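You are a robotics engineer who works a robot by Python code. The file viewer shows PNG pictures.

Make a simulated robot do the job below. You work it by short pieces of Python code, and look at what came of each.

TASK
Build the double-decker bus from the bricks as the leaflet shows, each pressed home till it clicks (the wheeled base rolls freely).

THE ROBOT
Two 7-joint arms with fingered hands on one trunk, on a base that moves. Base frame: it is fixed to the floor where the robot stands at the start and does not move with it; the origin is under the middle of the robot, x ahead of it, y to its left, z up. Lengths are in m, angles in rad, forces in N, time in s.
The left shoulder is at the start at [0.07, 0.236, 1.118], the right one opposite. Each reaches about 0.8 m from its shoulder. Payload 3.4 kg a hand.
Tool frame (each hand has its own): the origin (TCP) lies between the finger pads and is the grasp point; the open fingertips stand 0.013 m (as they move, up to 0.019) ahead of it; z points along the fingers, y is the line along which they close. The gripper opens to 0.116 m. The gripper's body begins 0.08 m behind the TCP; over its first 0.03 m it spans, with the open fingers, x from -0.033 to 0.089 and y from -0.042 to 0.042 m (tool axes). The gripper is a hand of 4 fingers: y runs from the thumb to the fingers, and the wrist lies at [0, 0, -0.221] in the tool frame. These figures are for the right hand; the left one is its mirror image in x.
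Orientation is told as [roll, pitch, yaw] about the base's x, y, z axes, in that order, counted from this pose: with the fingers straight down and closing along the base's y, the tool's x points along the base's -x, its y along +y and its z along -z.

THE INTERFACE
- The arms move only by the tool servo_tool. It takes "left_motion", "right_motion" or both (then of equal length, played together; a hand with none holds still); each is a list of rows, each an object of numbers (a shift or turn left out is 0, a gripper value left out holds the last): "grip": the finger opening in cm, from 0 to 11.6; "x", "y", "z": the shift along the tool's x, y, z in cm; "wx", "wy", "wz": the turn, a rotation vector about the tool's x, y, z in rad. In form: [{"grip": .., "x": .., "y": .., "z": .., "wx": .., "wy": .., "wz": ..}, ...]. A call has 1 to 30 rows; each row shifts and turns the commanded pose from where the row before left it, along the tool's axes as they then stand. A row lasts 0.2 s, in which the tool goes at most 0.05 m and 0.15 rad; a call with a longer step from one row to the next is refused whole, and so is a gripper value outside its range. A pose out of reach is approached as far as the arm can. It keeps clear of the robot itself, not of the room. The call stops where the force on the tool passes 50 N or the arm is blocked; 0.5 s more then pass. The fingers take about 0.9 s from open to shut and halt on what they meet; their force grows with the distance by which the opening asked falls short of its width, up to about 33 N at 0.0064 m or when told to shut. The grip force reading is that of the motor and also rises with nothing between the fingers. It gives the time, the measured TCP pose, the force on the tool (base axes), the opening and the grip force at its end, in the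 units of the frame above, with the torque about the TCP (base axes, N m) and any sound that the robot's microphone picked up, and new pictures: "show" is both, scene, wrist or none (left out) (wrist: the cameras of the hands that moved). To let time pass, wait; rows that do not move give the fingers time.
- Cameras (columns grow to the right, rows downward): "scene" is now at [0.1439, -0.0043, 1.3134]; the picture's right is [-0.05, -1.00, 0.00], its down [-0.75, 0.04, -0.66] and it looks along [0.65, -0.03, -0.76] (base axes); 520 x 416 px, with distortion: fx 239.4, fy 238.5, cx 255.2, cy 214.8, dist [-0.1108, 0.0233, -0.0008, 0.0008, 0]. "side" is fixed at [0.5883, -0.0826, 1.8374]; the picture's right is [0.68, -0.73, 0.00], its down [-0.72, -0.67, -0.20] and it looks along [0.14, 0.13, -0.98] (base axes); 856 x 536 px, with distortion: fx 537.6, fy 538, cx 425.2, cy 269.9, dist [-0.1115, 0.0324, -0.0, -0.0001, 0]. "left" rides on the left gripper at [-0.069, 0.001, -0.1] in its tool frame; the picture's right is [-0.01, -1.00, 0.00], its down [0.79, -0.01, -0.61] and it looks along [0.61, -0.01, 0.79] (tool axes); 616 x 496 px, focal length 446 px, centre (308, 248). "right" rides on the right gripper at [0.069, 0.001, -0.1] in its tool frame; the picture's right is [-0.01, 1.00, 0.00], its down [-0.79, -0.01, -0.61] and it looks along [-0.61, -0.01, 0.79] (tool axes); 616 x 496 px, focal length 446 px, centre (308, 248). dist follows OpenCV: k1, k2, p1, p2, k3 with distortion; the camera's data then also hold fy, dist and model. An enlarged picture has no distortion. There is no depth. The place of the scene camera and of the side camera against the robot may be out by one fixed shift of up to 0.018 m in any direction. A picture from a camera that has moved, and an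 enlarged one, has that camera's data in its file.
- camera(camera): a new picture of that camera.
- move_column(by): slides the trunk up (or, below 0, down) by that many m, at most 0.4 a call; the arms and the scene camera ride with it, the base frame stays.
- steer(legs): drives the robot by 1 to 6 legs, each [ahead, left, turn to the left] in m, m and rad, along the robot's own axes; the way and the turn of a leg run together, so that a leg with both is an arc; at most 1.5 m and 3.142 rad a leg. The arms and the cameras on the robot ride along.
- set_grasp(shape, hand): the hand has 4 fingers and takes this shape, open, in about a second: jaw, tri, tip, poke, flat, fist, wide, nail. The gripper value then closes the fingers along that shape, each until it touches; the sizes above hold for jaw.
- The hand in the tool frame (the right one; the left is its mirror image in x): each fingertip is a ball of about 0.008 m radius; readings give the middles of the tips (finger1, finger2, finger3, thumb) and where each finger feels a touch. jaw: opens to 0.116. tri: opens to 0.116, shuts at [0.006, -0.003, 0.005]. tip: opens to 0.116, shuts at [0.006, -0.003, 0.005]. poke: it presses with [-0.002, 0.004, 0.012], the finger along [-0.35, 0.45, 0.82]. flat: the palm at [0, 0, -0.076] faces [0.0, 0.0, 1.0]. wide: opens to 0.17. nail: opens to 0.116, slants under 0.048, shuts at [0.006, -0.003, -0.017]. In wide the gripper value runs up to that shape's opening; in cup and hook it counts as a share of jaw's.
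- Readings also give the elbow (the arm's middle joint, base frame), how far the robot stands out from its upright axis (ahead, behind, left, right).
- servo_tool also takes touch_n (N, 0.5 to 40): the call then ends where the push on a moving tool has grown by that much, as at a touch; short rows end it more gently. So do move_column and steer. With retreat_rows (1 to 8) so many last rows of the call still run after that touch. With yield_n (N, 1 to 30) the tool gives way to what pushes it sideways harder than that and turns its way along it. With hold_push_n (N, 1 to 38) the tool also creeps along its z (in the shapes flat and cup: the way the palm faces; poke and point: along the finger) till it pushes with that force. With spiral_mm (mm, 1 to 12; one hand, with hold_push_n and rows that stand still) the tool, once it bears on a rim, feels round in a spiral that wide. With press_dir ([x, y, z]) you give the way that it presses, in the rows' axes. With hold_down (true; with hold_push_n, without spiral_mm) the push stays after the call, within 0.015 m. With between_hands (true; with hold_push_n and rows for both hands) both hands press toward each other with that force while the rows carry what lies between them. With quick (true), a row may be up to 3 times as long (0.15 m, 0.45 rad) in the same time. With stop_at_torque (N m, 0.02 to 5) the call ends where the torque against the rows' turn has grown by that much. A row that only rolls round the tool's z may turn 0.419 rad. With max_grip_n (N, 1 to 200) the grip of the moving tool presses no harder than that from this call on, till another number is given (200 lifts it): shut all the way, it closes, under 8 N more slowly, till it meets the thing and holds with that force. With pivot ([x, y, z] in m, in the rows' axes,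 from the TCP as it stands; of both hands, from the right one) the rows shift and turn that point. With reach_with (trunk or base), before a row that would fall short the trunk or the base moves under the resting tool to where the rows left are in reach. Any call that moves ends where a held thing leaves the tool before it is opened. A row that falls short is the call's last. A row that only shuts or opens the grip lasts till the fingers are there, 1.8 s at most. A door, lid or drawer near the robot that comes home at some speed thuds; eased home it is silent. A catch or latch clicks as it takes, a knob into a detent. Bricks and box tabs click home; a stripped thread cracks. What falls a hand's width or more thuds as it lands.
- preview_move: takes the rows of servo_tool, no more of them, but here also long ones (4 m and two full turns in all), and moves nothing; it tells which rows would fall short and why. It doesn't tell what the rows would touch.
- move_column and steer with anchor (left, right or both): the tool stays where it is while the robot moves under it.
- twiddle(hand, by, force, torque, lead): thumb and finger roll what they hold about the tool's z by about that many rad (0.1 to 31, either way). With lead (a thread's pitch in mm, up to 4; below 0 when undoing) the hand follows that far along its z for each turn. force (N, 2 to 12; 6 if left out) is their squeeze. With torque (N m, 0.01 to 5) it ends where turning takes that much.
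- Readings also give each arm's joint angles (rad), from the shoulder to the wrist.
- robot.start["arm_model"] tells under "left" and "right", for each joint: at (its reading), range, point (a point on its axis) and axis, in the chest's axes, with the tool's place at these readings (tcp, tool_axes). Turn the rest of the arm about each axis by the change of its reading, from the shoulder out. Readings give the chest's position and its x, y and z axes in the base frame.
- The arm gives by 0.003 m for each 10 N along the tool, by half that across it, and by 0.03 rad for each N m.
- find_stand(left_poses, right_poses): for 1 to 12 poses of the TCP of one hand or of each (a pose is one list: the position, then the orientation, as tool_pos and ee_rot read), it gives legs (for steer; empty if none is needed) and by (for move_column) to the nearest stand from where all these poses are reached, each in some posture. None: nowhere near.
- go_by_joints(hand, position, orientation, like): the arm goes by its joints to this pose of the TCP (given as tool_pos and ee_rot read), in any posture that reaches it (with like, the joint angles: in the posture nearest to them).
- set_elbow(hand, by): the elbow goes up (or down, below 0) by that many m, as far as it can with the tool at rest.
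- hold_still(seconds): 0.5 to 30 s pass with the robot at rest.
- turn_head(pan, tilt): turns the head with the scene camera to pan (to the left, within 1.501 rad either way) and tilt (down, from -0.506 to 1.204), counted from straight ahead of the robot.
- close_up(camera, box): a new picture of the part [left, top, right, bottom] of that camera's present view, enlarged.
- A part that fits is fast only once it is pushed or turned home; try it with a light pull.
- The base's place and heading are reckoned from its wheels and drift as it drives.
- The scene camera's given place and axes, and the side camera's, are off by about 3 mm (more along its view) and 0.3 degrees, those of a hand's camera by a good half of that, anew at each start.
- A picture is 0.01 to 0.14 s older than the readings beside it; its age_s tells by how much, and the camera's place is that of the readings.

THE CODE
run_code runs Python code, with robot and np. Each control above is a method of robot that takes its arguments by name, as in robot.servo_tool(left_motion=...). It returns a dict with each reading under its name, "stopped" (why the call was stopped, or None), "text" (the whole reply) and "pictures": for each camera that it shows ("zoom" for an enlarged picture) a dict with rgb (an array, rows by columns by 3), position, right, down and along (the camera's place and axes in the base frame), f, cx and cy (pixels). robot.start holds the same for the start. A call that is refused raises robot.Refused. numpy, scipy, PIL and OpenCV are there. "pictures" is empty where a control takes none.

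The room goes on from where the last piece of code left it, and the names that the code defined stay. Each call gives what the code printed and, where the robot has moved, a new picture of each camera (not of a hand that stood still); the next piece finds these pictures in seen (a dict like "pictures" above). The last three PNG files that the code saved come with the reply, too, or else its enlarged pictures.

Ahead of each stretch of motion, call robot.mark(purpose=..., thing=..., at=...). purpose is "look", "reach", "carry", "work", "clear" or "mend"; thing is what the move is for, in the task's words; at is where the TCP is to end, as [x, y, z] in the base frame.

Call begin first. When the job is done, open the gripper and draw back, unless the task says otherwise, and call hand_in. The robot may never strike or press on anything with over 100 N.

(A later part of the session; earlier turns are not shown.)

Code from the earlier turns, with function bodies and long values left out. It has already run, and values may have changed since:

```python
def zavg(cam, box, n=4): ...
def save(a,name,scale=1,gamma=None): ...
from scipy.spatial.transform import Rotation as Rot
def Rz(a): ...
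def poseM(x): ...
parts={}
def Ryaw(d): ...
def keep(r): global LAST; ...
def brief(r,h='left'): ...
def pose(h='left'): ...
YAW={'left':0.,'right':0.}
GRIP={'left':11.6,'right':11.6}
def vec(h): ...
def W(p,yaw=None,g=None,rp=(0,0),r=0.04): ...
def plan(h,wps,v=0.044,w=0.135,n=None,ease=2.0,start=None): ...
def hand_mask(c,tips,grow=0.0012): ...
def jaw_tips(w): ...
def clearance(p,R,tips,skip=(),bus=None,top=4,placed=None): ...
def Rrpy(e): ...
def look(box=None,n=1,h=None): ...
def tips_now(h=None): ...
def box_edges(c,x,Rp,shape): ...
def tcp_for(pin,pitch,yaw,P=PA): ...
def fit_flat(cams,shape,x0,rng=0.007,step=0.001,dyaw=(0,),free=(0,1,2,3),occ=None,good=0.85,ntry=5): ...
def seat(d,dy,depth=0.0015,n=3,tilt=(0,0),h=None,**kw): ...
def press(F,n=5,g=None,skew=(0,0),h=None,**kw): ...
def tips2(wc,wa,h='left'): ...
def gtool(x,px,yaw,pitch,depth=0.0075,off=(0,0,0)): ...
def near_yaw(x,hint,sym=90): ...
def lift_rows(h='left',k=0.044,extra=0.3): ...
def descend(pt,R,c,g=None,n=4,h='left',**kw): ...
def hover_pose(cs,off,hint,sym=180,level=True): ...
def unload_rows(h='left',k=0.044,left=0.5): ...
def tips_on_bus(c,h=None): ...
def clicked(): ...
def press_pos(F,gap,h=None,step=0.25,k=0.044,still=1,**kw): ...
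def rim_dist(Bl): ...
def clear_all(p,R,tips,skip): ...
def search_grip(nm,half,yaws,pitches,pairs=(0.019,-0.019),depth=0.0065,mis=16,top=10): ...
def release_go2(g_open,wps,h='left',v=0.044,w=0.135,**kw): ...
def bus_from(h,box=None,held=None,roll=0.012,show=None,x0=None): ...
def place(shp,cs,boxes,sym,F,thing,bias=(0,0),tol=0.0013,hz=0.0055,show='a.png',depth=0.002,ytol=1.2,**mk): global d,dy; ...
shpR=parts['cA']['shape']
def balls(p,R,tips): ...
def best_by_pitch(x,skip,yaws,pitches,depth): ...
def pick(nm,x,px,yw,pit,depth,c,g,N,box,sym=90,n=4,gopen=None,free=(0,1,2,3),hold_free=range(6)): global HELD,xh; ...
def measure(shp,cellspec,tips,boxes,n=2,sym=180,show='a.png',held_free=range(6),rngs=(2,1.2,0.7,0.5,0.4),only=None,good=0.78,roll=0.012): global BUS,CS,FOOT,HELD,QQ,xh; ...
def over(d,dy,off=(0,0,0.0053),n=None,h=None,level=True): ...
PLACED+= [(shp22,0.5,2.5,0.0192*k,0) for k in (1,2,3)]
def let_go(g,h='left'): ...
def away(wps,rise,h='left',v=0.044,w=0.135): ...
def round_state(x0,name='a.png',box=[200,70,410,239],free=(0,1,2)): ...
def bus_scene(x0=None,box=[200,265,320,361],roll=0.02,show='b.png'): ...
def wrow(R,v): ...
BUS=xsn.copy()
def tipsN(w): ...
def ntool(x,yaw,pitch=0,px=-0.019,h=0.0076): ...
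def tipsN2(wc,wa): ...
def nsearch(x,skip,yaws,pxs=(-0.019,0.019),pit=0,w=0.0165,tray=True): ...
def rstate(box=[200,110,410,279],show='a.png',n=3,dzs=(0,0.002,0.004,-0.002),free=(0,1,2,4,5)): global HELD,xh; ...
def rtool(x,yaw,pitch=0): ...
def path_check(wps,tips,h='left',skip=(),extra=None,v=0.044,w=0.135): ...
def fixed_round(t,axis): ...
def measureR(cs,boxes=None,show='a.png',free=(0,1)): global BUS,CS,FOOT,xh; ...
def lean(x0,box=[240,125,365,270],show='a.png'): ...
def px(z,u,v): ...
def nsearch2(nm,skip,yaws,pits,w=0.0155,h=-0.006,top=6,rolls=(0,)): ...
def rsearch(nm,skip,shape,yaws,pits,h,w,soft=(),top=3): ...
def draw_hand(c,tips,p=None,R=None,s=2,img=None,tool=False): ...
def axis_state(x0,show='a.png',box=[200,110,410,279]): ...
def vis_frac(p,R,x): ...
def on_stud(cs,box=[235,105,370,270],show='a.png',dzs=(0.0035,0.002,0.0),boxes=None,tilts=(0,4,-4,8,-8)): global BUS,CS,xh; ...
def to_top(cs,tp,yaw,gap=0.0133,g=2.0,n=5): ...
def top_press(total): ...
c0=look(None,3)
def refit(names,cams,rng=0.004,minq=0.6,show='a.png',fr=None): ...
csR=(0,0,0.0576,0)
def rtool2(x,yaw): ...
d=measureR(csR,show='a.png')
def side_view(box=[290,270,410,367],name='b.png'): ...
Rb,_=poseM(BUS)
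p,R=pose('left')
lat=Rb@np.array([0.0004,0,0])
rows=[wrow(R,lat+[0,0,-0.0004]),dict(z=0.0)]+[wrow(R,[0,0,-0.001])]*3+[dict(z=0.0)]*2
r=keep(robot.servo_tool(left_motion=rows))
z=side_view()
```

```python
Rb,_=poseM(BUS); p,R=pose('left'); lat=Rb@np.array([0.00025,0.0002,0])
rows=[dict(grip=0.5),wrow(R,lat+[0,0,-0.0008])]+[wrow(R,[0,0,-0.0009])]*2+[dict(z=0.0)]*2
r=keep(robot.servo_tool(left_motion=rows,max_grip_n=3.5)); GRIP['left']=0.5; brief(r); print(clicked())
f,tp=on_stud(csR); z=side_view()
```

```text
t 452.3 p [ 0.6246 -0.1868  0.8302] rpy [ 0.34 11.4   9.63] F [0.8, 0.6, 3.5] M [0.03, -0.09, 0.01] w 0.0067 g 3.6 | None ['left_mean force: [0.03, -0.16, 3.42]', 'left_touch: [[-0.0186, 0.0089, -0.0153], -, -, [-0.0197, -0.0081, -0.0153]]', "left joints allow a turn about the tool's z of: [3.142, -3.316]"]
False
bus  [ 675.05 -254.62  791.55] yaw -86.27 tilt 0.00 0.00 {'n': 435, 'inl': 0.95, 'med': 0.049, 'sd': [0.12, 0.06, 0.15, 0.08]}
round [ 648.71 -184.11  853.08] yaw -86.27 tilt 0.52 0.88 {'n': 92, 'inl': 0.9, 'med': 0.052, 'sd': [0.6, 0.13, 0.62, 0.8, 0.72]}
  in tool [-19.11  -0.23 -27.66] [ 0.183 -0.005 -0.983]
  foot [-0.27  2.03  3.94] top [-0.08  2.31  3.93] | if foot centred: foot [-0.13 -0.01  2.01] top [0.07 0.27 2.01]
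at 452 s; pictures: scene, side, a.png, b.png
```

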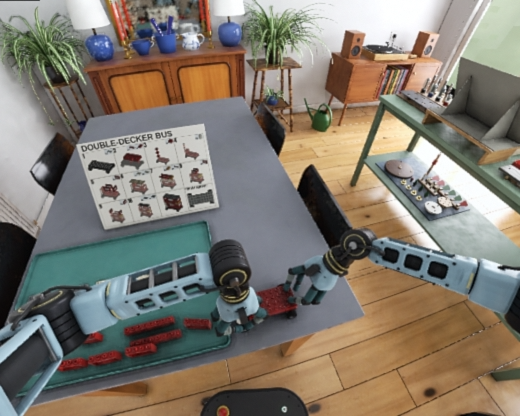

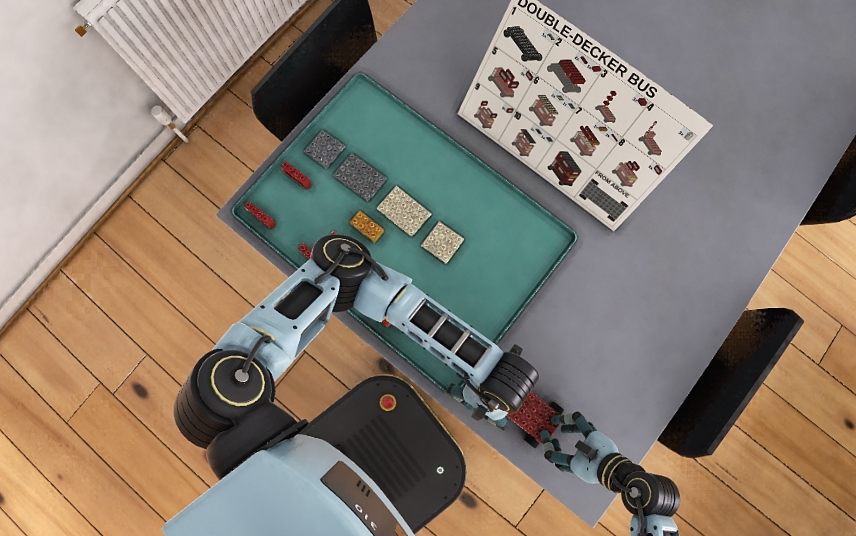

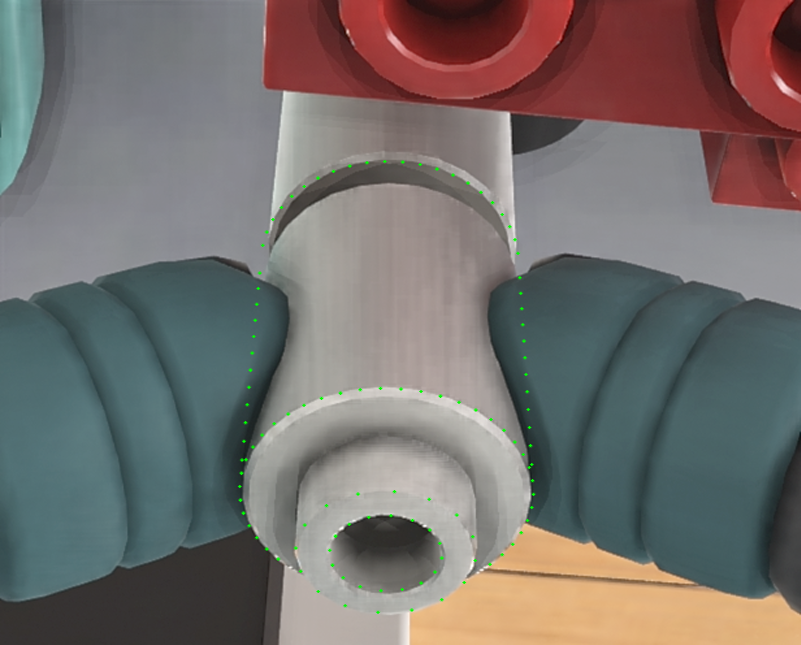

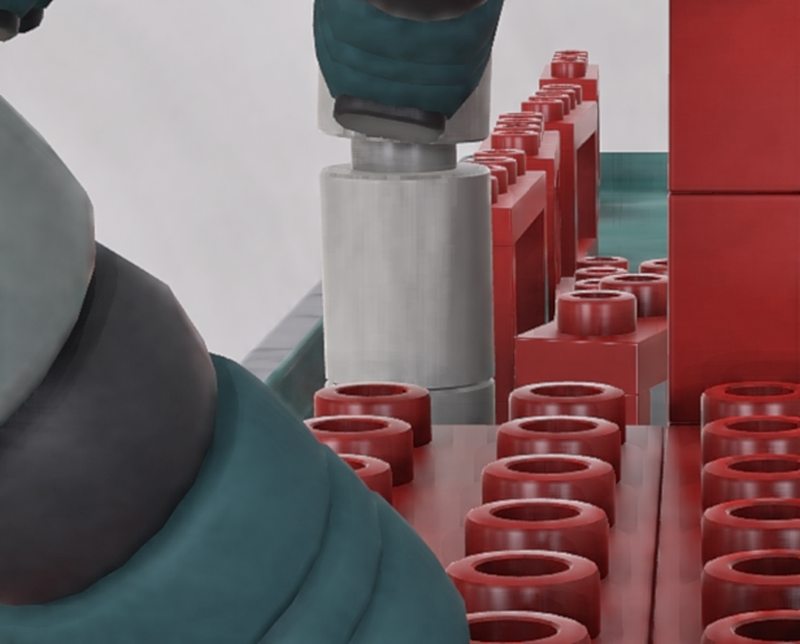

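```python
r=let_go(1.7)
f,tp=on_stud(csR); z=side_view([290,290,410,387])
```

```text
t 453.9 p [ 0.6249 -0.1864  0.8307] rpy [ 0.46 11.46  9.63] F [0.9, 0.0, -0.7] M [-0.02, 0.01, 0.01] w 0.0163 g 0.0 | None ["left joints allow a turn about the tool's z of: [3.142, -3.142]"]
   rows 2 tips [[-0.0195, 0.0157, -0.0173], [0.0191, 0.0159, -0.0184], [0.0193, -0.0158, -0.0174], [-0.0195, -0.0164, -0.0176]] touch None
bus  [ 676.   -253.74  790.74] yaw -86.15 tilt 0.00 0.00 {'n': 438, 'inl': 0.93, 'med': 0.055, 'sd': [0.12, 0.06, 0.15, 0.08]}
round [ 648.18 -183.46  851.42] yaw -86.15 tilt -0.19 4.28 {'n': 130, 'inl': 0.96, 'med': 0.043, 'sd': [0.46, 0.1, 0.48, 0.44, 0.58]}
  in tool [-17.61  -0.58 -25.94] [ 0.127 -0.001 -0.992]
  foot [-0.02 -0.48  3.14] top [0.02 0.96 3.09] | if foot centred: foot [-0.05 -0.    3.58] top [-0.02  1.43  3.53]
at 454 s; pictures: scene, left, side, a.png, b.png
```

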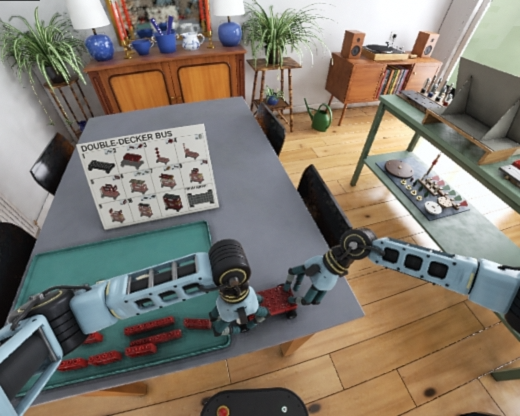

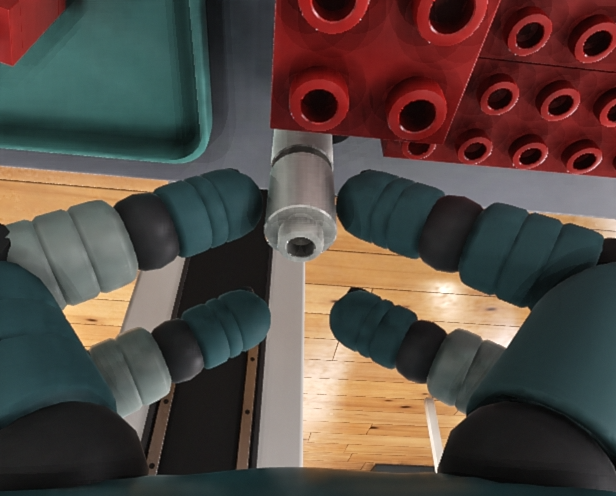

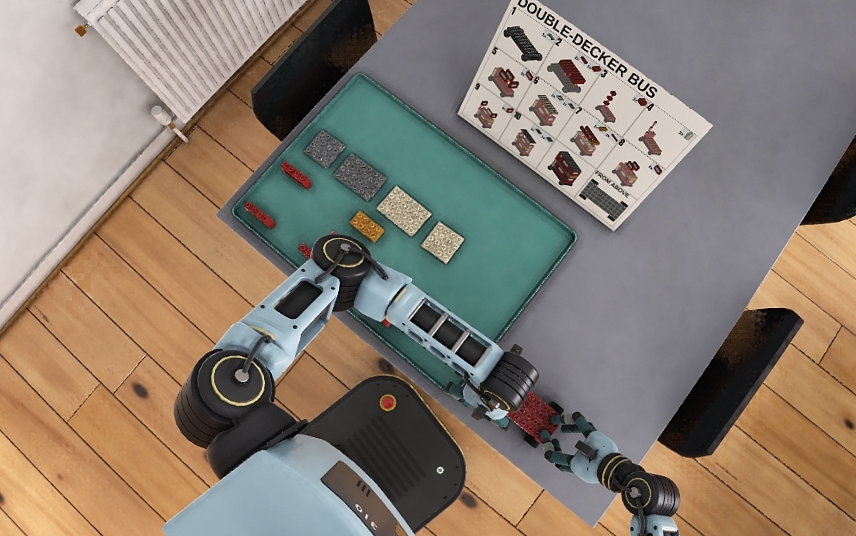

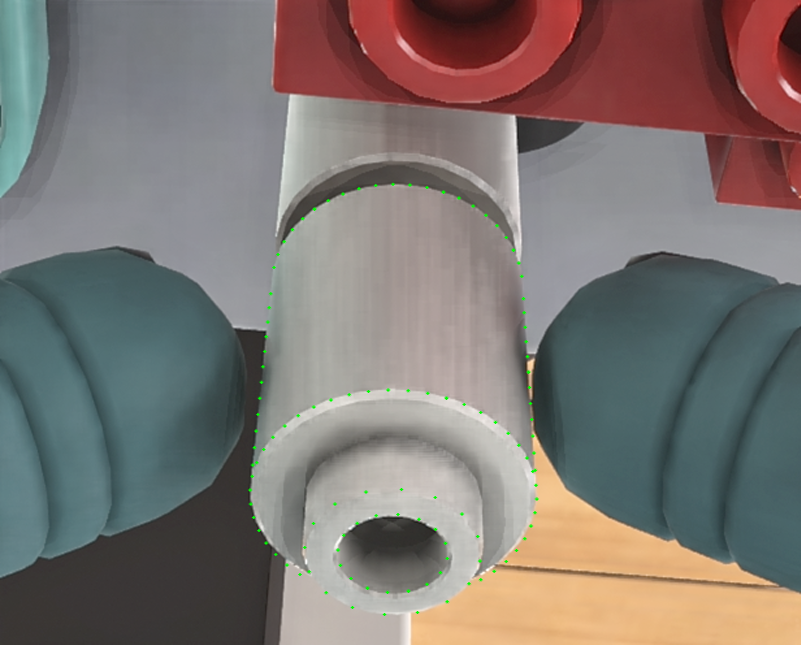

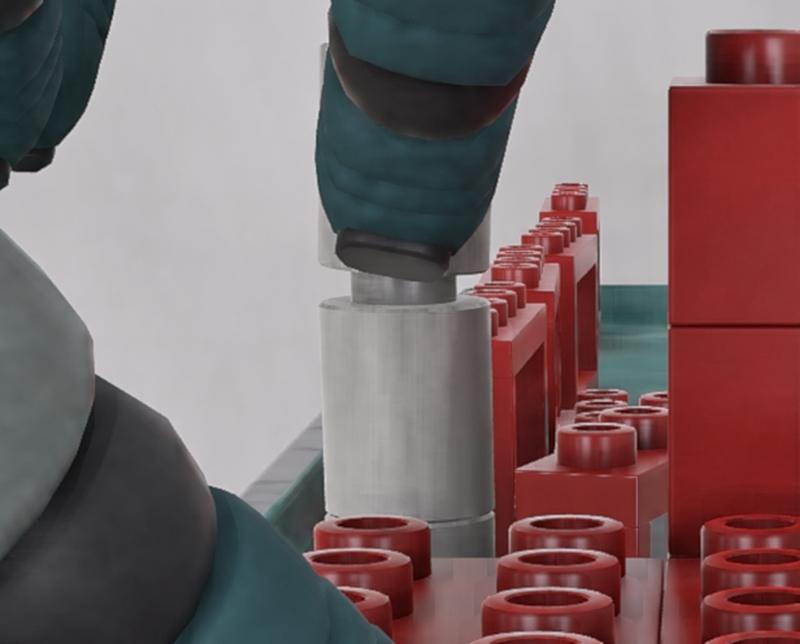

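```python
to_top(csR,tp*np.array([1,0.4,1]),9.6)
f,tp=on_stud(csR,box=[230,90,370,240]); z=side_view([290,310,410,407])
```

```text
t 455.5 p [ 0.6279 -0.1862  0.8475] rpy [ 0.06 -0.29  9.51] F [0.2, 0.2, -0.1] M [-0.01, 0.0, 0.01] w 0.0199 g 0.0 | None ["left joints allow a turn about the tool's z of: [3.491, -3.142]"]
bus  [ 675.59 -254.52  791.5 ] yaw -86.12 tilt 0.00 0.00 {'n': 689, 'inl': 0.87, 'med': 0.079, 'sd': [0.07, 0.04, 0.15, 0.06]}
round [ 647.86 -184.17  852.38] yaw -86.12 tilt 0.19 1.75 {'n': 139, 'inl': 0.98, 'med': 0.04, 'sd': [0.3, 0.07, 0.61, 0.44, 0.54]}
  in tool [-19.84   0.71  -3.89] [-0.036 -0.008 -0.999]
  foot [-0.16  0.51  3.29] top [-0.06  1.09  3.28] | if foot centred: foot [-0.13 -0.01  2.3 ] top [-0.03  0.57  2.29]
at 455 s; pictures: scene, left, side, a.png, b.png
```

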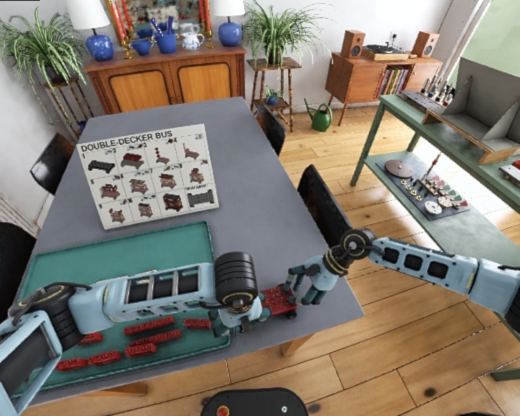

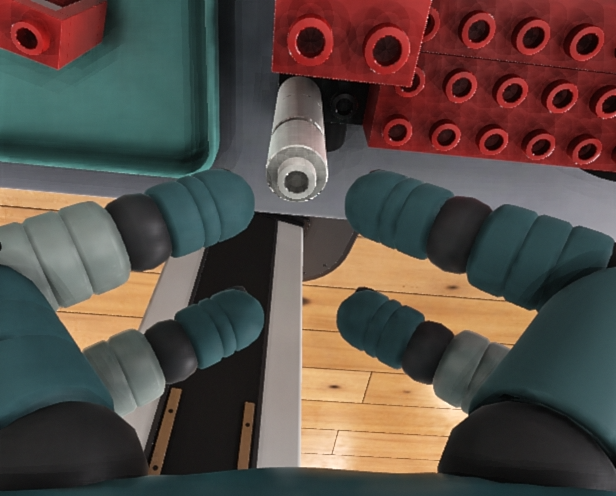

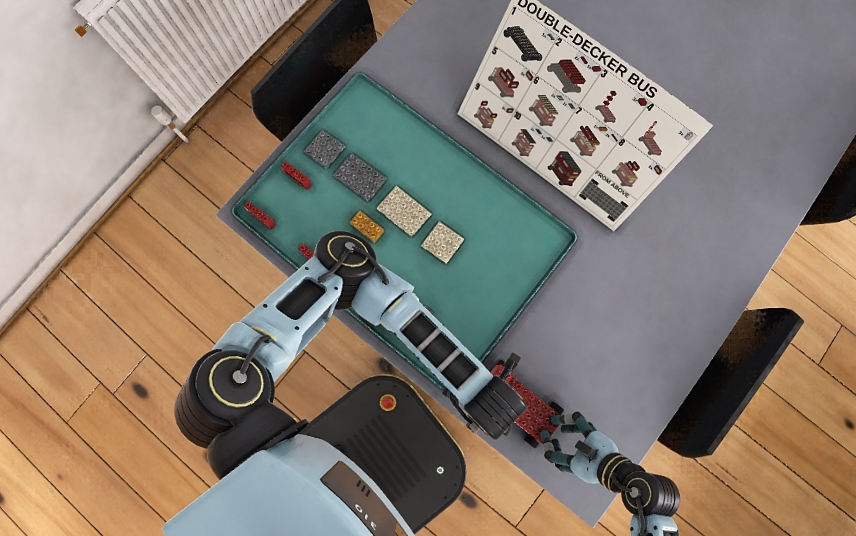

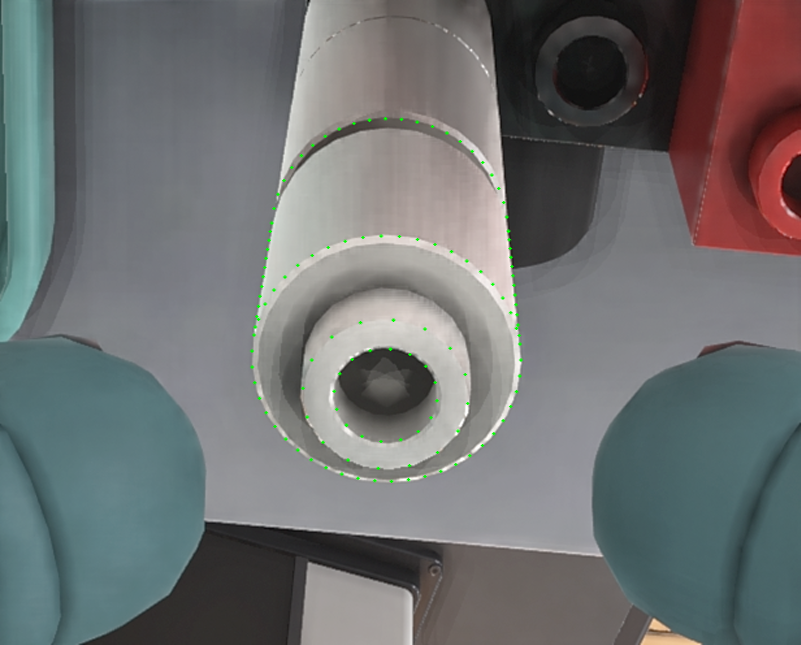

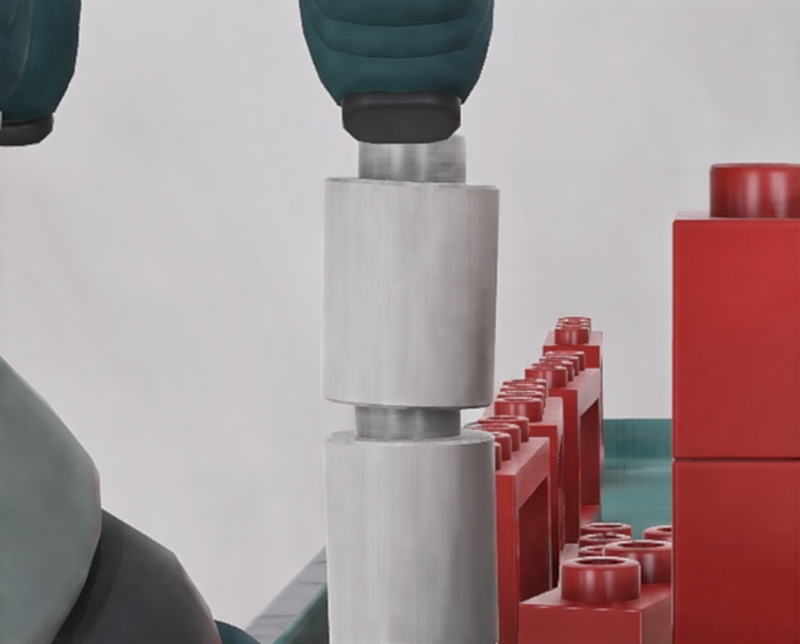

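```python
p,R=pose('left')
rows=[dict(y=0.09),dict(grip=0.45)]+[wrow(R,[0,0,-v]) for v in (0.002,0.002,0.0013,0.0012)]+[dict(z=0.0)]*2
r=keep(robot.servo_tool(left_motion=rows,max_grip_n=8)); GRIP['left']=0.45; brief(r); print(clicked(),tips_now())
f,tp=on_stud(csR,box=[230,90,370,240],dzs=(0.003,0.0015),tilts=(0,4,-4)); z=side_view([290,310,410,407])
```

```text
t 458.2 p [ 0.6279 -0.1864  0.8426] rpy [ 0.06 -0.29  9.51] F [0.1, -0.2, 4.4] M [0.01, -0.1, 0.0] w 0.0042 g 0.0 | None ['left_mean force: [-0.41, -0.19, 4.06]', 'left_touch: [[-0.0172, 0.0059, -0.0104], -, -, [-0.0171, -0.0057, -0.0108]]', "left joints allow a turn about the tool's z of: [3.491, -3.142]"]
False [[-0.0188, 0.0103, -0.0172], [0.0192, 0.0113, -0.0175], [0.0186, -0.0114, -0.0175], [-0.0189, -0.0091, -0.0176]]
bus  [ 674.91 -253.96  791.41] yaw -86.18 tilt 0.00 0.00 {'n': 648, 'inl': 0.87, 'med': 0.076, 'sd': [0.07, 0.05, 0.15, 0.05]}
round [ 646.48 -183.89  850.91] yaw -86.18 tilt 0.74 0.51 {'n': 108, 'inl': 0.85, 'med': 0.038, 'sd': [0.4, 0.1, 0.84, 0.46, 0.55]}
  in tool [-19.96  -0.18  -7.66] [-0.014 -0.015 -1.   ]
  foot [-0.07  0.15  1.91] top [0.19 0.3  1.91] | if foot centred: foot [-0.06 -0.    1.63] top [0.2  0.15 1.63]
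at 458 s; pictures: scene, left, side, a.png, b.png
```

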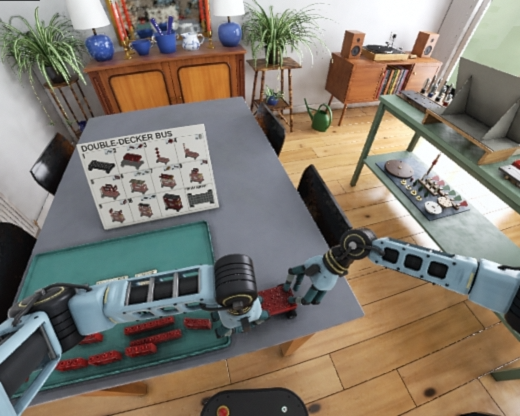

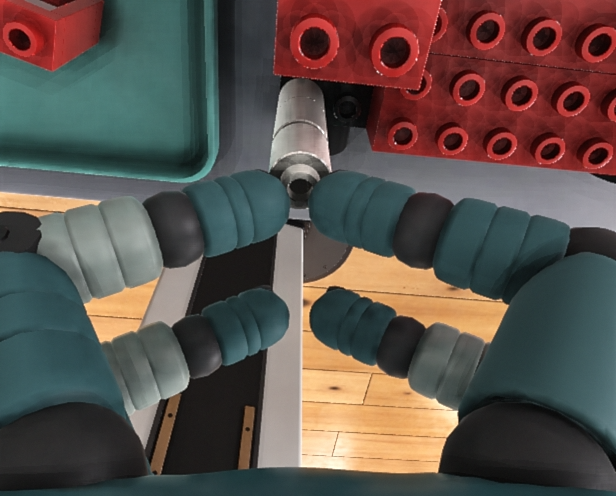

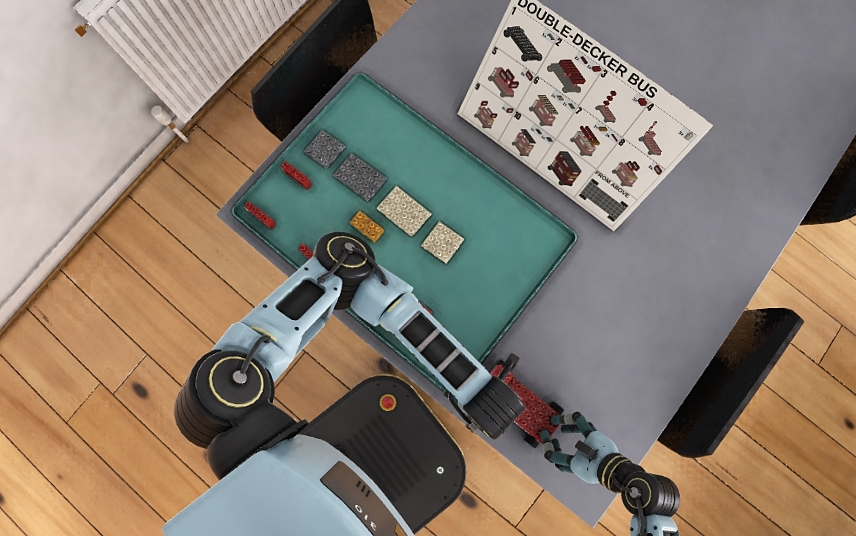

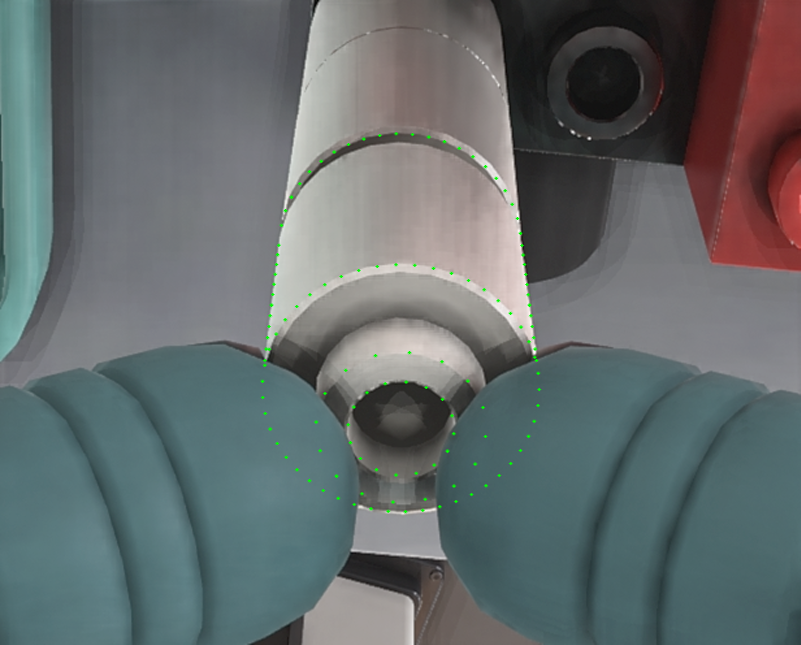

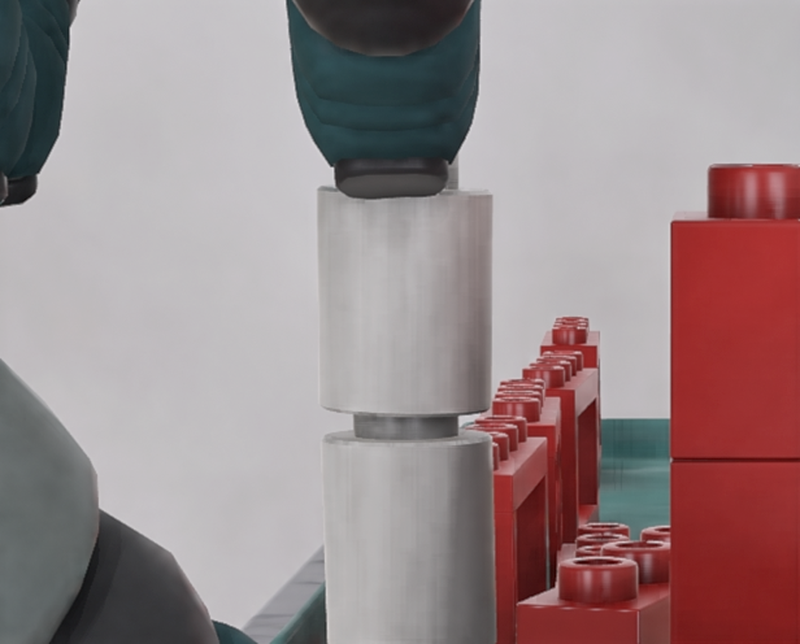

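```python
p,R=pose('left')
rows=[wrow(R,[0,0,-0.0011])]*4+[dict(z=0.0)]*2
r=keep(robot.servo_tool(left_motion=rows)); brief(r); print(clicked(),tips_now())
c=look([230,90,370,240],3); save(c,'a.png',1.0); z=side_view([290,290,410,387])
```

```text
t 459.6 p [ 0.628  -0.1864  0.8417] rpy [-0.06 -0.46  9.45] F [-2.1, 0.9, 9.7] M [0.0, -0.19, 0.05] w 0.0047 g 0.0 | None ['left_mean force: [-1.9, 0.42, 9.0]', 'left_touch: [[-0.0188, 0.0072, -0.0088], -, -, [-0.0162, -0.0069, -0.0105]]', "left joints allow a turn about the tool's z of: [3.491, -3.142]", 'heard: click']
True [[-0.0188, 0.0103, -0.0172], [0.0192, 0.0113, -0.0175], [0.0186, -0.0114, -0.0175], [-0.0183, -0.0101, -0.0184]]
at 460 s; pictures: scene, side, a.png, b.png
```

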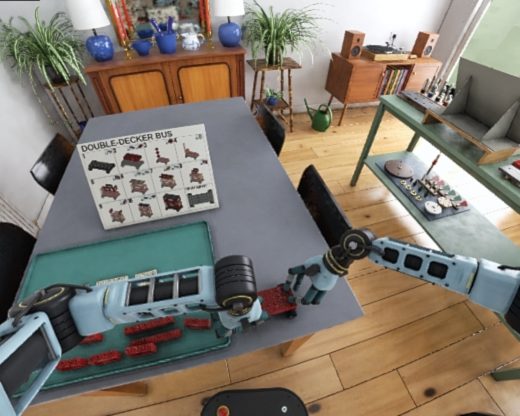

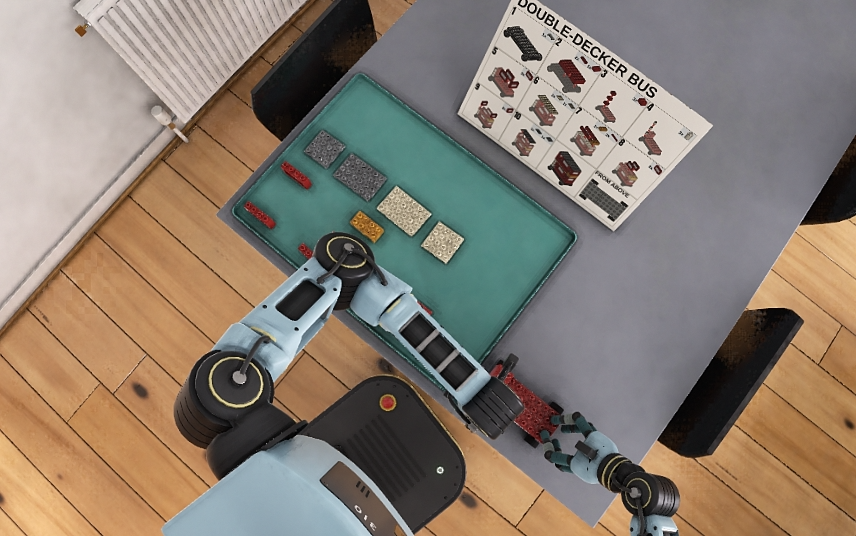

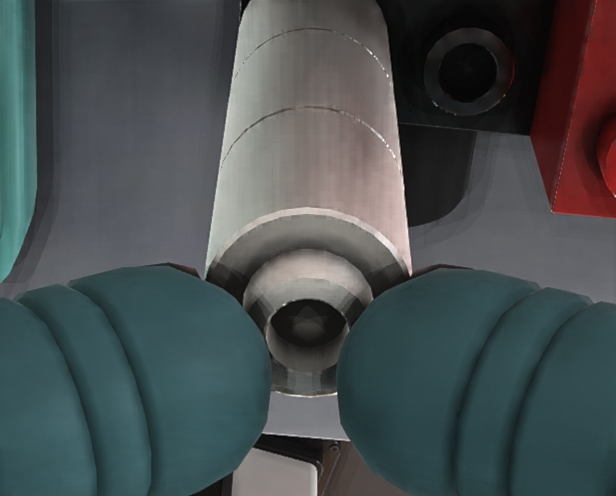

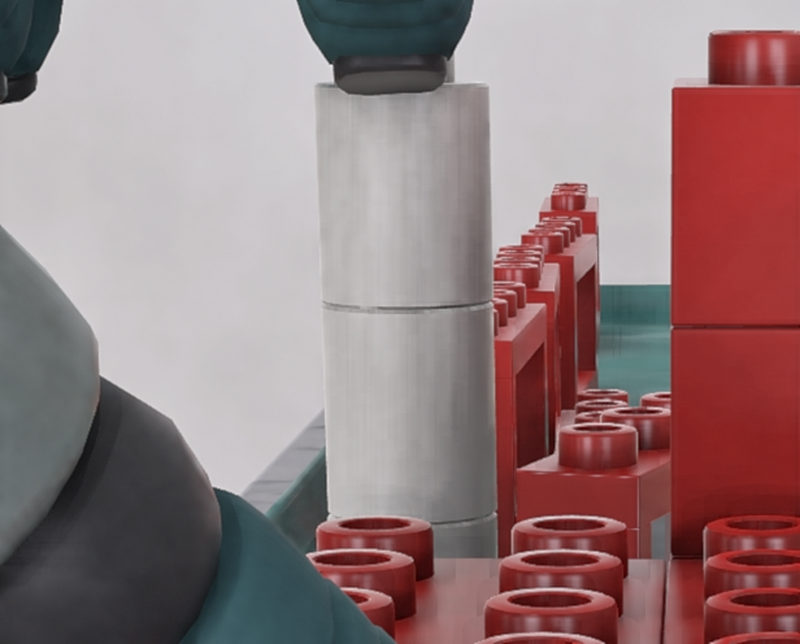

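```python
PLACED.append((shpR,0,0,0.0576,0))
for n in parts: print(n,parts[n]['shape'],parts[n]['x'][:3].round(4),round(np.degrees(parts[n]['x'][3]),1))
def jtool(x,yaw,depth,along=0.0):
    R=Ryaw(yaw); return np.array(x[:3])+poseM(x)[0][:,0]*along-[0,0,depth]-R@np.array([0,0,0.005]),R
for n in ('wF','wE','wD','wB','wA','wC','wG'):
    x=parts[n]['x']; yw=near_yaw(x,95,180); p,R=jtool(x,yw,0.004)
    p0,R0=pose('left'); rv=Rot.from_matrix(R0.T@R).as_rotvec(); v=R0.T@(p-p0)*100
    t=robot.preview_move(left_motion=[dict(x=float(v[0]),y=float(v[1]),z=float(v[2]),wx=float(rv[0]),wy=float(rv[1]),wz=float(rv[2]))])['text']
    print(n,round(yw,1),clearance(p,R,jaw_tips(0.028),skip=(n,),top=2),t[:260].replace('\n',' | '))
z=zavg('scene',[100,320,160,368],4); save(z,'a.png',1.5,gamma=0.7)
```

```text
g44 (4, 4, 0.0064) [0.794  0.3984 0.7707] -84.1
g46 (6, 4, 0.0064) [0.8001 0.2972 0.7707] -84.2
t46 (6, 4, 0.0064) [0.8085 0.1766 0.7707] -87.0
t44 (4, 4, 0.0064) [0.8136 0.0721 0.7707] -83.4
wA (4, 1, 0.0384) [0.711  0.3936 0.8013] -84.4
wB (4, 1, 0.0384) [0.5986 0.3868 0.8023] -84.5
wC (4, 1, 0.0384) [0.6681 0.2116 0.8027] -90.2
wD (4, 1, 0.0384) [0.6113 0.2391 0.8023] -88.2
wE (4, 1, 0.0384) [0.6142 0.1558 0.8027] -84.5
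wF (4, 1, 0.0384) [0.6176 0.066  0.8027] -88.4
wG (4, 1, 0.0384) [ 0.6594 -0.0764  0.8027] -103.0
y24 (4, 2, 0.0192) [0.7307 0.2073 0.7835] -86.1
l8A (8, 1, 0.0192) [0.6788 0.051  0.7835] -84.6
l8B (8, 1, 0.0192) [0.6412 0.0327 0.7835] -84.7
wF 91.6 [(3.1, 'l8B', 3), (23.7, 'l8A', 3)] every row is in reach | left fingertips at the last pose, as now bent (base frame): [[0.606, 0.085, 0.817], [0.606, 0.047, 0.816], [0.628, 0.048, 0.816], [0.626, 0.085, 0.817]]
wE 95.5 [(13.5, 'wC', 3), (21.4, 'wD', 3)] every row is in reach | left fingertips at the last pose, as now bent (base frame): [[0.658, 0.172, 0.817], [0.66, 0.134, 0.815], [0.682, 0.136, 0.815], [0.678, 0.173, 0.816]]
wD 91.8 [(6.8, 'wC', 2), (18.7, 'wE', 1)] every row is in reach | left fingertips at the last pose, as now bent (base frame): [[0.738, 0.241, 0.815], [0.738, 0.203, 0.814], [0.76, 0.204, 0.813], [0.758, 0.241, 0.815]]
wB 95.5 [(54.9, 'wA', 2), (74.9, 'wD', 1)] every row is in reach | left fingertips at the last pose, as now bent (base frame): [[0.86, 0.351, 0.813], [0.863, 0.313, 0.811], [0.885, 0.315, 0.811], [0.88, 0.352, 0.813]]
wA 95.6 [(26.2, 'g44', 2), (55.6, 'wB', 0)] left hand would fall short: row 1 (row 1: the arm is stretched; short by 0.133 m and 0.332 rad; no clear posture reaches the last pose from here; it does with the base 0.2 m ahead and 0.0 to the left; with reach_with the robot looks for a place from which the 
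wC 89.8 [(7.8, 'wD', 0), (12.0, 'wE', 0)] every row is in reach | left fingertips at the last pose, as now bent (base frame): [[0.936, 0.074, 0.809], [0.934, 0.036, 0.806], [0.956, 0.036, 0.806], [0.956, 0.073, 0.808]]
wG 77.0 [(16.8, 'l8B', 3), (32.0, 'l8A', 3)] every row is in reach | left fingertips at the last pose, as now bent (base frame): [[0.73, -0.131, 0.814], [0.72, -0.168, 0.811], [0.742, -0.173, 0.811], [0.749, -0.136, 0.813]]
at 460 s; pictures: scene, side, a.png
```

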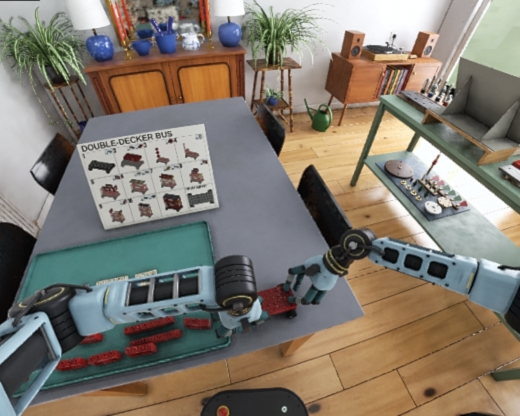

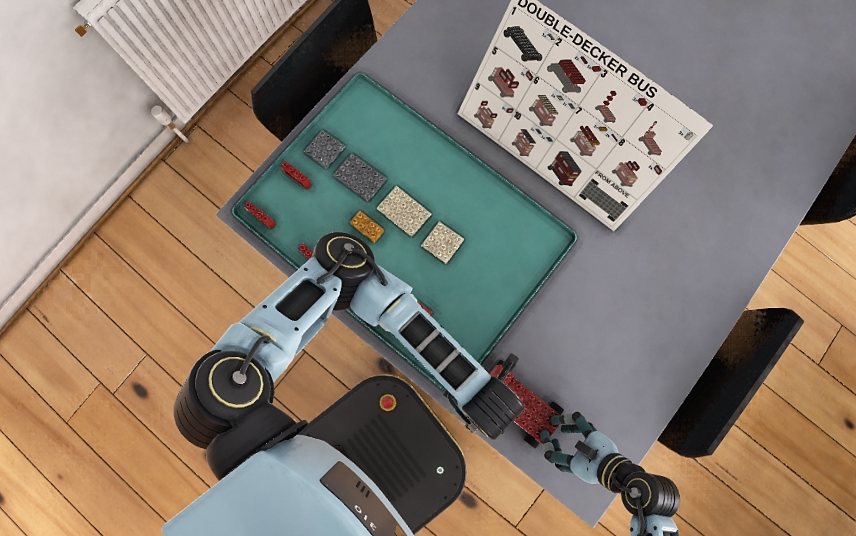

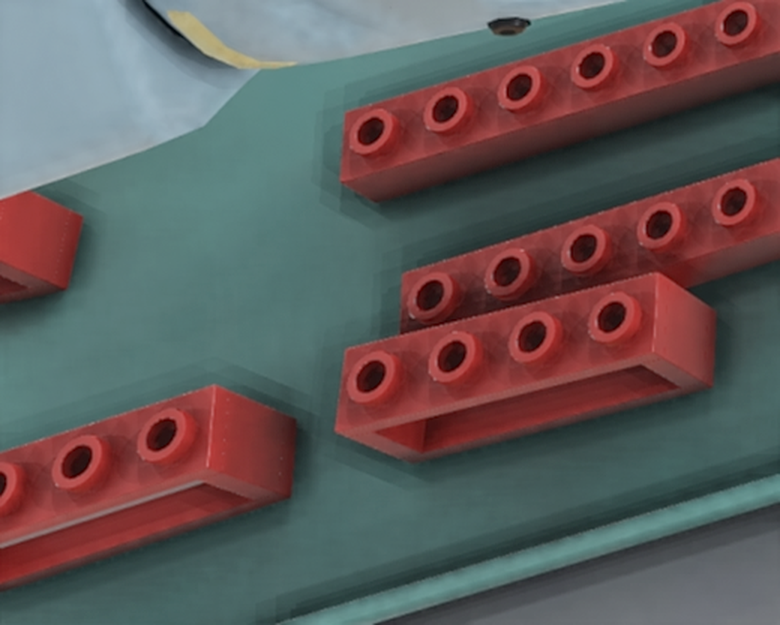

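```python
x=parts['wF']['x']; yw=near_yaw(x,95,180); pg,Rg=jtool(x,yw,0.0035); print(pg,yw)
p,R=pose('left')
wps=[W([0.66,-0.09,0.875],45,None,r=0.05),W(pg+[0.005,-0.01,0.058],yw-4,None,r=0.02),W(pg+[0,0,0.042],yw,None)]
st=vec('left'); st[2]+=0.022; rows,X=plan('left',wps,start=st); print(len(rows))
robot.mark(purpose='reach',thing='window',at=list(map(float,pg)))
away(wps,0.022)
r=keep(robot.set_grasp(shape='jaw',hand='left')); GRIP['left']=11.6; brief(r)
c0=look(None,3); c0['mask']=hand_mask(c0,tips_now())
refit(['wF','wE','l8B'],[c0])
```

```text
[0.61778502 0.0658228  0.80419287] 91.5971983841037
13
t 463.6 p [ 0.8543 -0.0738  0.8339] rpy [ 0.92 -3.95 91.56] F [-0.1, 0.2, -0.1] M [0.03, -0.05, -0.06] w 0.0041 g 0.0 | None ["left joints allow a turn about the tool's z of: [4.014, -2.443]"]
   err mm [ 236.51 -139.62  -12.29] rows 17
Traceback (most recent call last):
  File "code246", line 7, in <module>
    away(wps,0.022)
    ~~~~^^^^^^^^^^^
  File "code154", line 8, in away
    if np.linalg.norm(err)>0.014: raise RuntimeError('fell short')
                                  ^^^^^^^^^^^^^^^^^^^^^^^^^^^^^^^^
RuntimeError: fell short
at 464 s; pictures: scene, left, side
```

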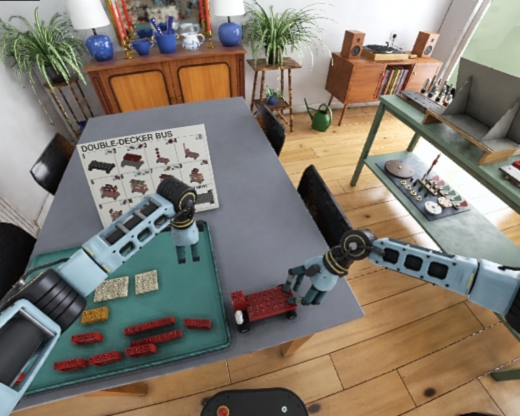

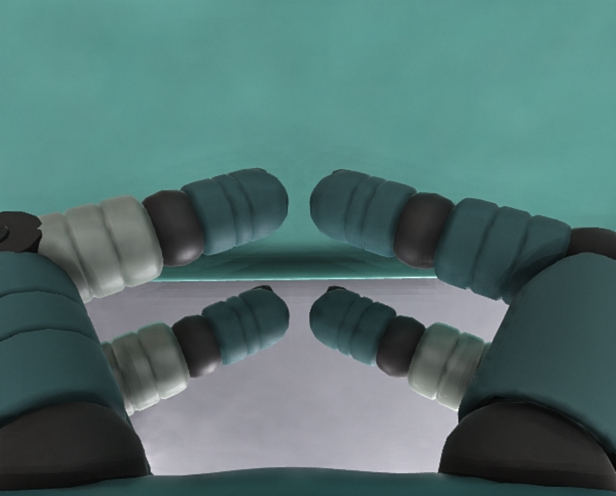

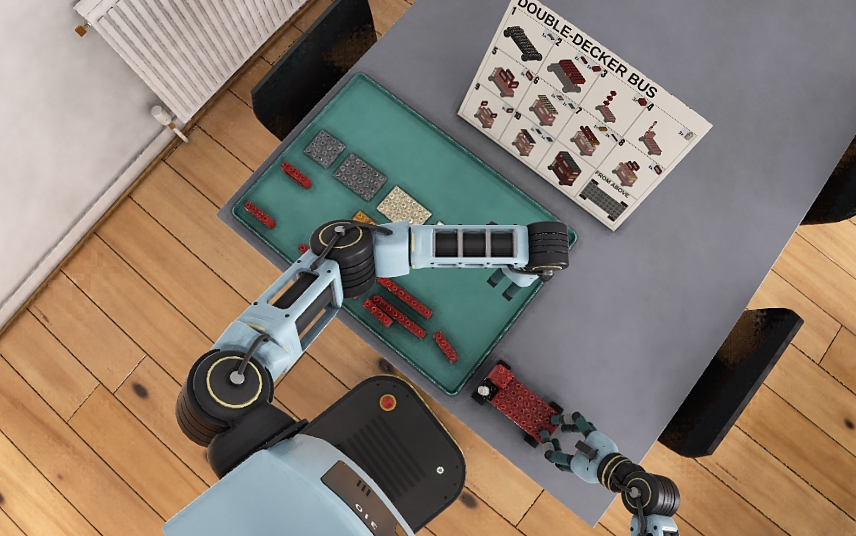

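```python
print(R0)
import types
used=set()
def gl(co):
    s=set(co.co_names)
    for k in co.co_consts:
        if isinstance(k,types.CodeType): s|=gl(k)
    return s
for n_,f_ in list(globals().items()):
    if isinstance(f_,types.FunctionType):
        for g_ in gl(f_.__code__):
            if g_ in globals() and not isinstance(globals()[g_],(types.ModuleType,)): used.add((g_,type(globals()[g_]).__name__))
print(sorted(u for u in used if u[1]!='function'))
print(sorted(u[0] for u in used if u[1]=='function' and len(u[0])<=4))
```

```text
[[-0.40268855 -0.91418527  0.04590456]
 [-0.9143045   0.40410956  0.02725341]
 [-0.04346514 -0.03099611 -0.99857399]]
[('BUS', 'ndarray'), ('BX', 'list'), ('CAM', 'dict'), ('CS', 'list'), ('DIM', 'dict'), ('FOOT', 'ndarray'), ('GRIP', 'dict'), ('H', 'str'), ('HELD', 'tuple'), ('LAST', 'dict'), ('OFF', 'ndarray'), ('PIT', 'float'), ('PLACED', 'list'), ('QQ', 'tuple'), ('R0', 'ndarray'), ('RIM', 'dict'), ('Rc_', 'ndarray'), ('Rot', 'type'), ('TC', 'list'), ('TO', 'list'), ('YAW', 'dict'), ('am', 'dict'), ('c_', 'ndarray'), ('csR', 'tuple'), ('d', 'ndarray'), ('dy', 'float'), ('full', 'dict'), ('parts', 'dict'), ('pc_', 'ndarray'), ('robot', 'Robot'), ('shpR', 'tuple'), ('x', 'ndarray'), ('xh', 'ndarray')]
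['Rrpy', 'Ryaw', 'Rz', 'W', 'cell', 'fk', 'gl', 'ik', 'keep', 'look', 'onz', 'over', 'plan', 'pose', 'prep', 'proj', 'ray', 'save', 'seat', 'up', 'vec', 'wrow', 'zavg']
at 464 s; pictures: none, as the robot has not moved
```

```python
R0=np.diag([-1.,1,-1])
def Rtool(rpy): return Rot.from_euler('xyz',rpy).as_matrix()@np.diag([-1.,1,-1])
def Ryaw(d): return Rz(np.radians(d))@np.diag([-1.,1,-1])
import re, ast
def pre_ok(rows,h='left',end=None):
    t=robot.preview_move(**{h+'_motion':rows[:30]})['text']
    if not t.startswith('every row is in reach'): raise RuntimeError(t)
    if end is not None:
        tips=np.array(ast.literal_eval(re.search(r'\(base frame\): (\[\[.*?\]\])',t).group(1))); want=end[:3]+Rtool(end[3:6])@np.mean(tips_now(h),0)
        e=np.linalg.norm(tips.mean(0)-want)
        if e>0.012: raise RuntimeError('preview ends %.3f m off'%e)
def away(wps,rise,h='left',v=0.044,w=0.135,**kw):
    p,R=pose(h); u=R.T@[0,0,1.]*rise*100
    pre=[dict(zip('xyz',map(float,u*f))) for f in (0.2,0.3,0.3,0.2)]
    st=vec(h); st[2]+=rise; rows,X=plan(h,wps,v,w,start=st); assert len(pre+rows)<=30; pre_ok(pre+rows,h,X[-1])
    r=keep(robot.servo_tool(**{h+'_motion':pre+rows},**kw)); YAW[h]=np.degrees(X[-1,5]);GRIP[h]=X[-1,6]; err=np.array(r[h+'_tool_pos'])-X[-1,:3]
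    brief(r,h); print('   err mm',(err*1000).round(2),'rows',len(pre+rows))
    if np.linalg.norm(err)>0.014: raise RuntimeError('fell short')
    return r
def go(wps,h='left',v=0.044,w=0.135,n=None,ease=2.0,quiet=False,extra=[],**kw):
    rows,X=plan(h,wps,v,w,n,ease); pre_ok(rows,h,X[-1])
    r=keep(robot.servo_tool(**{h+'_motion':rows+extra},**kw))
    YAW[h]=np.degrees(X[-1,5]);GRIP[h]=X[-1,6]
    err=np.array(r[h+'_tool_pos'])-X[-1,:3]
    if not quiet: brief(r,h); print('   err mm',(err*1000).round(2),'rows',len(rows))
    if np.linalg.norm(err)>0.012 and not kw: raise RuntimeError('fell short')
    return r
x=parts['wF']['x']; yw=near_yaw(x,95,180); pg,Rg=jtool(x,yw,0.0035); print(pg,yw,clearance(pg,Rg,jaw_tips(0.028),skip=('wF',),top=2))
robot.mark(purpose='mend',thing='window (hand went the wrong way)',at=list(map(float,pg)))
r=keep(robot.set_grasp(shape='jaw',hand='left')); GRIP['left']=11.6; brief(r)
robot.mark(purpose='reach',thing='window',at=list(map(float,pg)))
wps=[W(pg+[0.03,-0.02,0.05],yw,3.2,r=0.03),W(pg+[0,0,0.034],yw,3.0)]
go(wps)
c0=look(None,3); c0['mask']=hand_mask(c0,tips_now())
refit(['wF','wE','l8B'],[c0])
```

```text
[0.61764241 0.06604844 0.8042    ] 91.5971983841037 [(3.6, 'l8B', 3), (24.0, 'l8A', 3)]
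t 464.5 p [ 0.8542 -0.0739  0.8341] rpy [ 0.92 -3.95 91.56] F [-0.8, -0.4, 0.2] M [0.0, 0.03, 0.0] w 0.1131 g 0.1 | None []
t 466.9 p [0.6167 0.0681 0.8402] rpy [ 0.23 -0.17 91.56] F [0.5, 0.6, -0.3] M [-0.01, 0.02, -0.02] w 0.03 g 0.0 | None ["left joints allow a turn about the tool's z of: [4.189, -1.745]"]
   err mm [-0.94  2.05  2.  ] rows 9
wF [619.01  66.34 802.7 ] yaw -88.29 tilt 0.00 0.00 {'n': 353, 'inl': 0.73, 'med': 0.114, 'sd': [0.05, 0.05, 0.12]}
    moved [1.4 0.3 0. ]
wE fail need at least one array to concatenate
l8B [642.26  33.12 783.5 ] yaw -84.81 tilt 0.00 0.00 {'n': 484, 'inl': 0.62, 'med': 0.133, 'sd': [0.04, 0.04, 0.05]}
    moved [1.1 0.4 0. ]
at 467 s; pictures: scene, left, side, a.png
```

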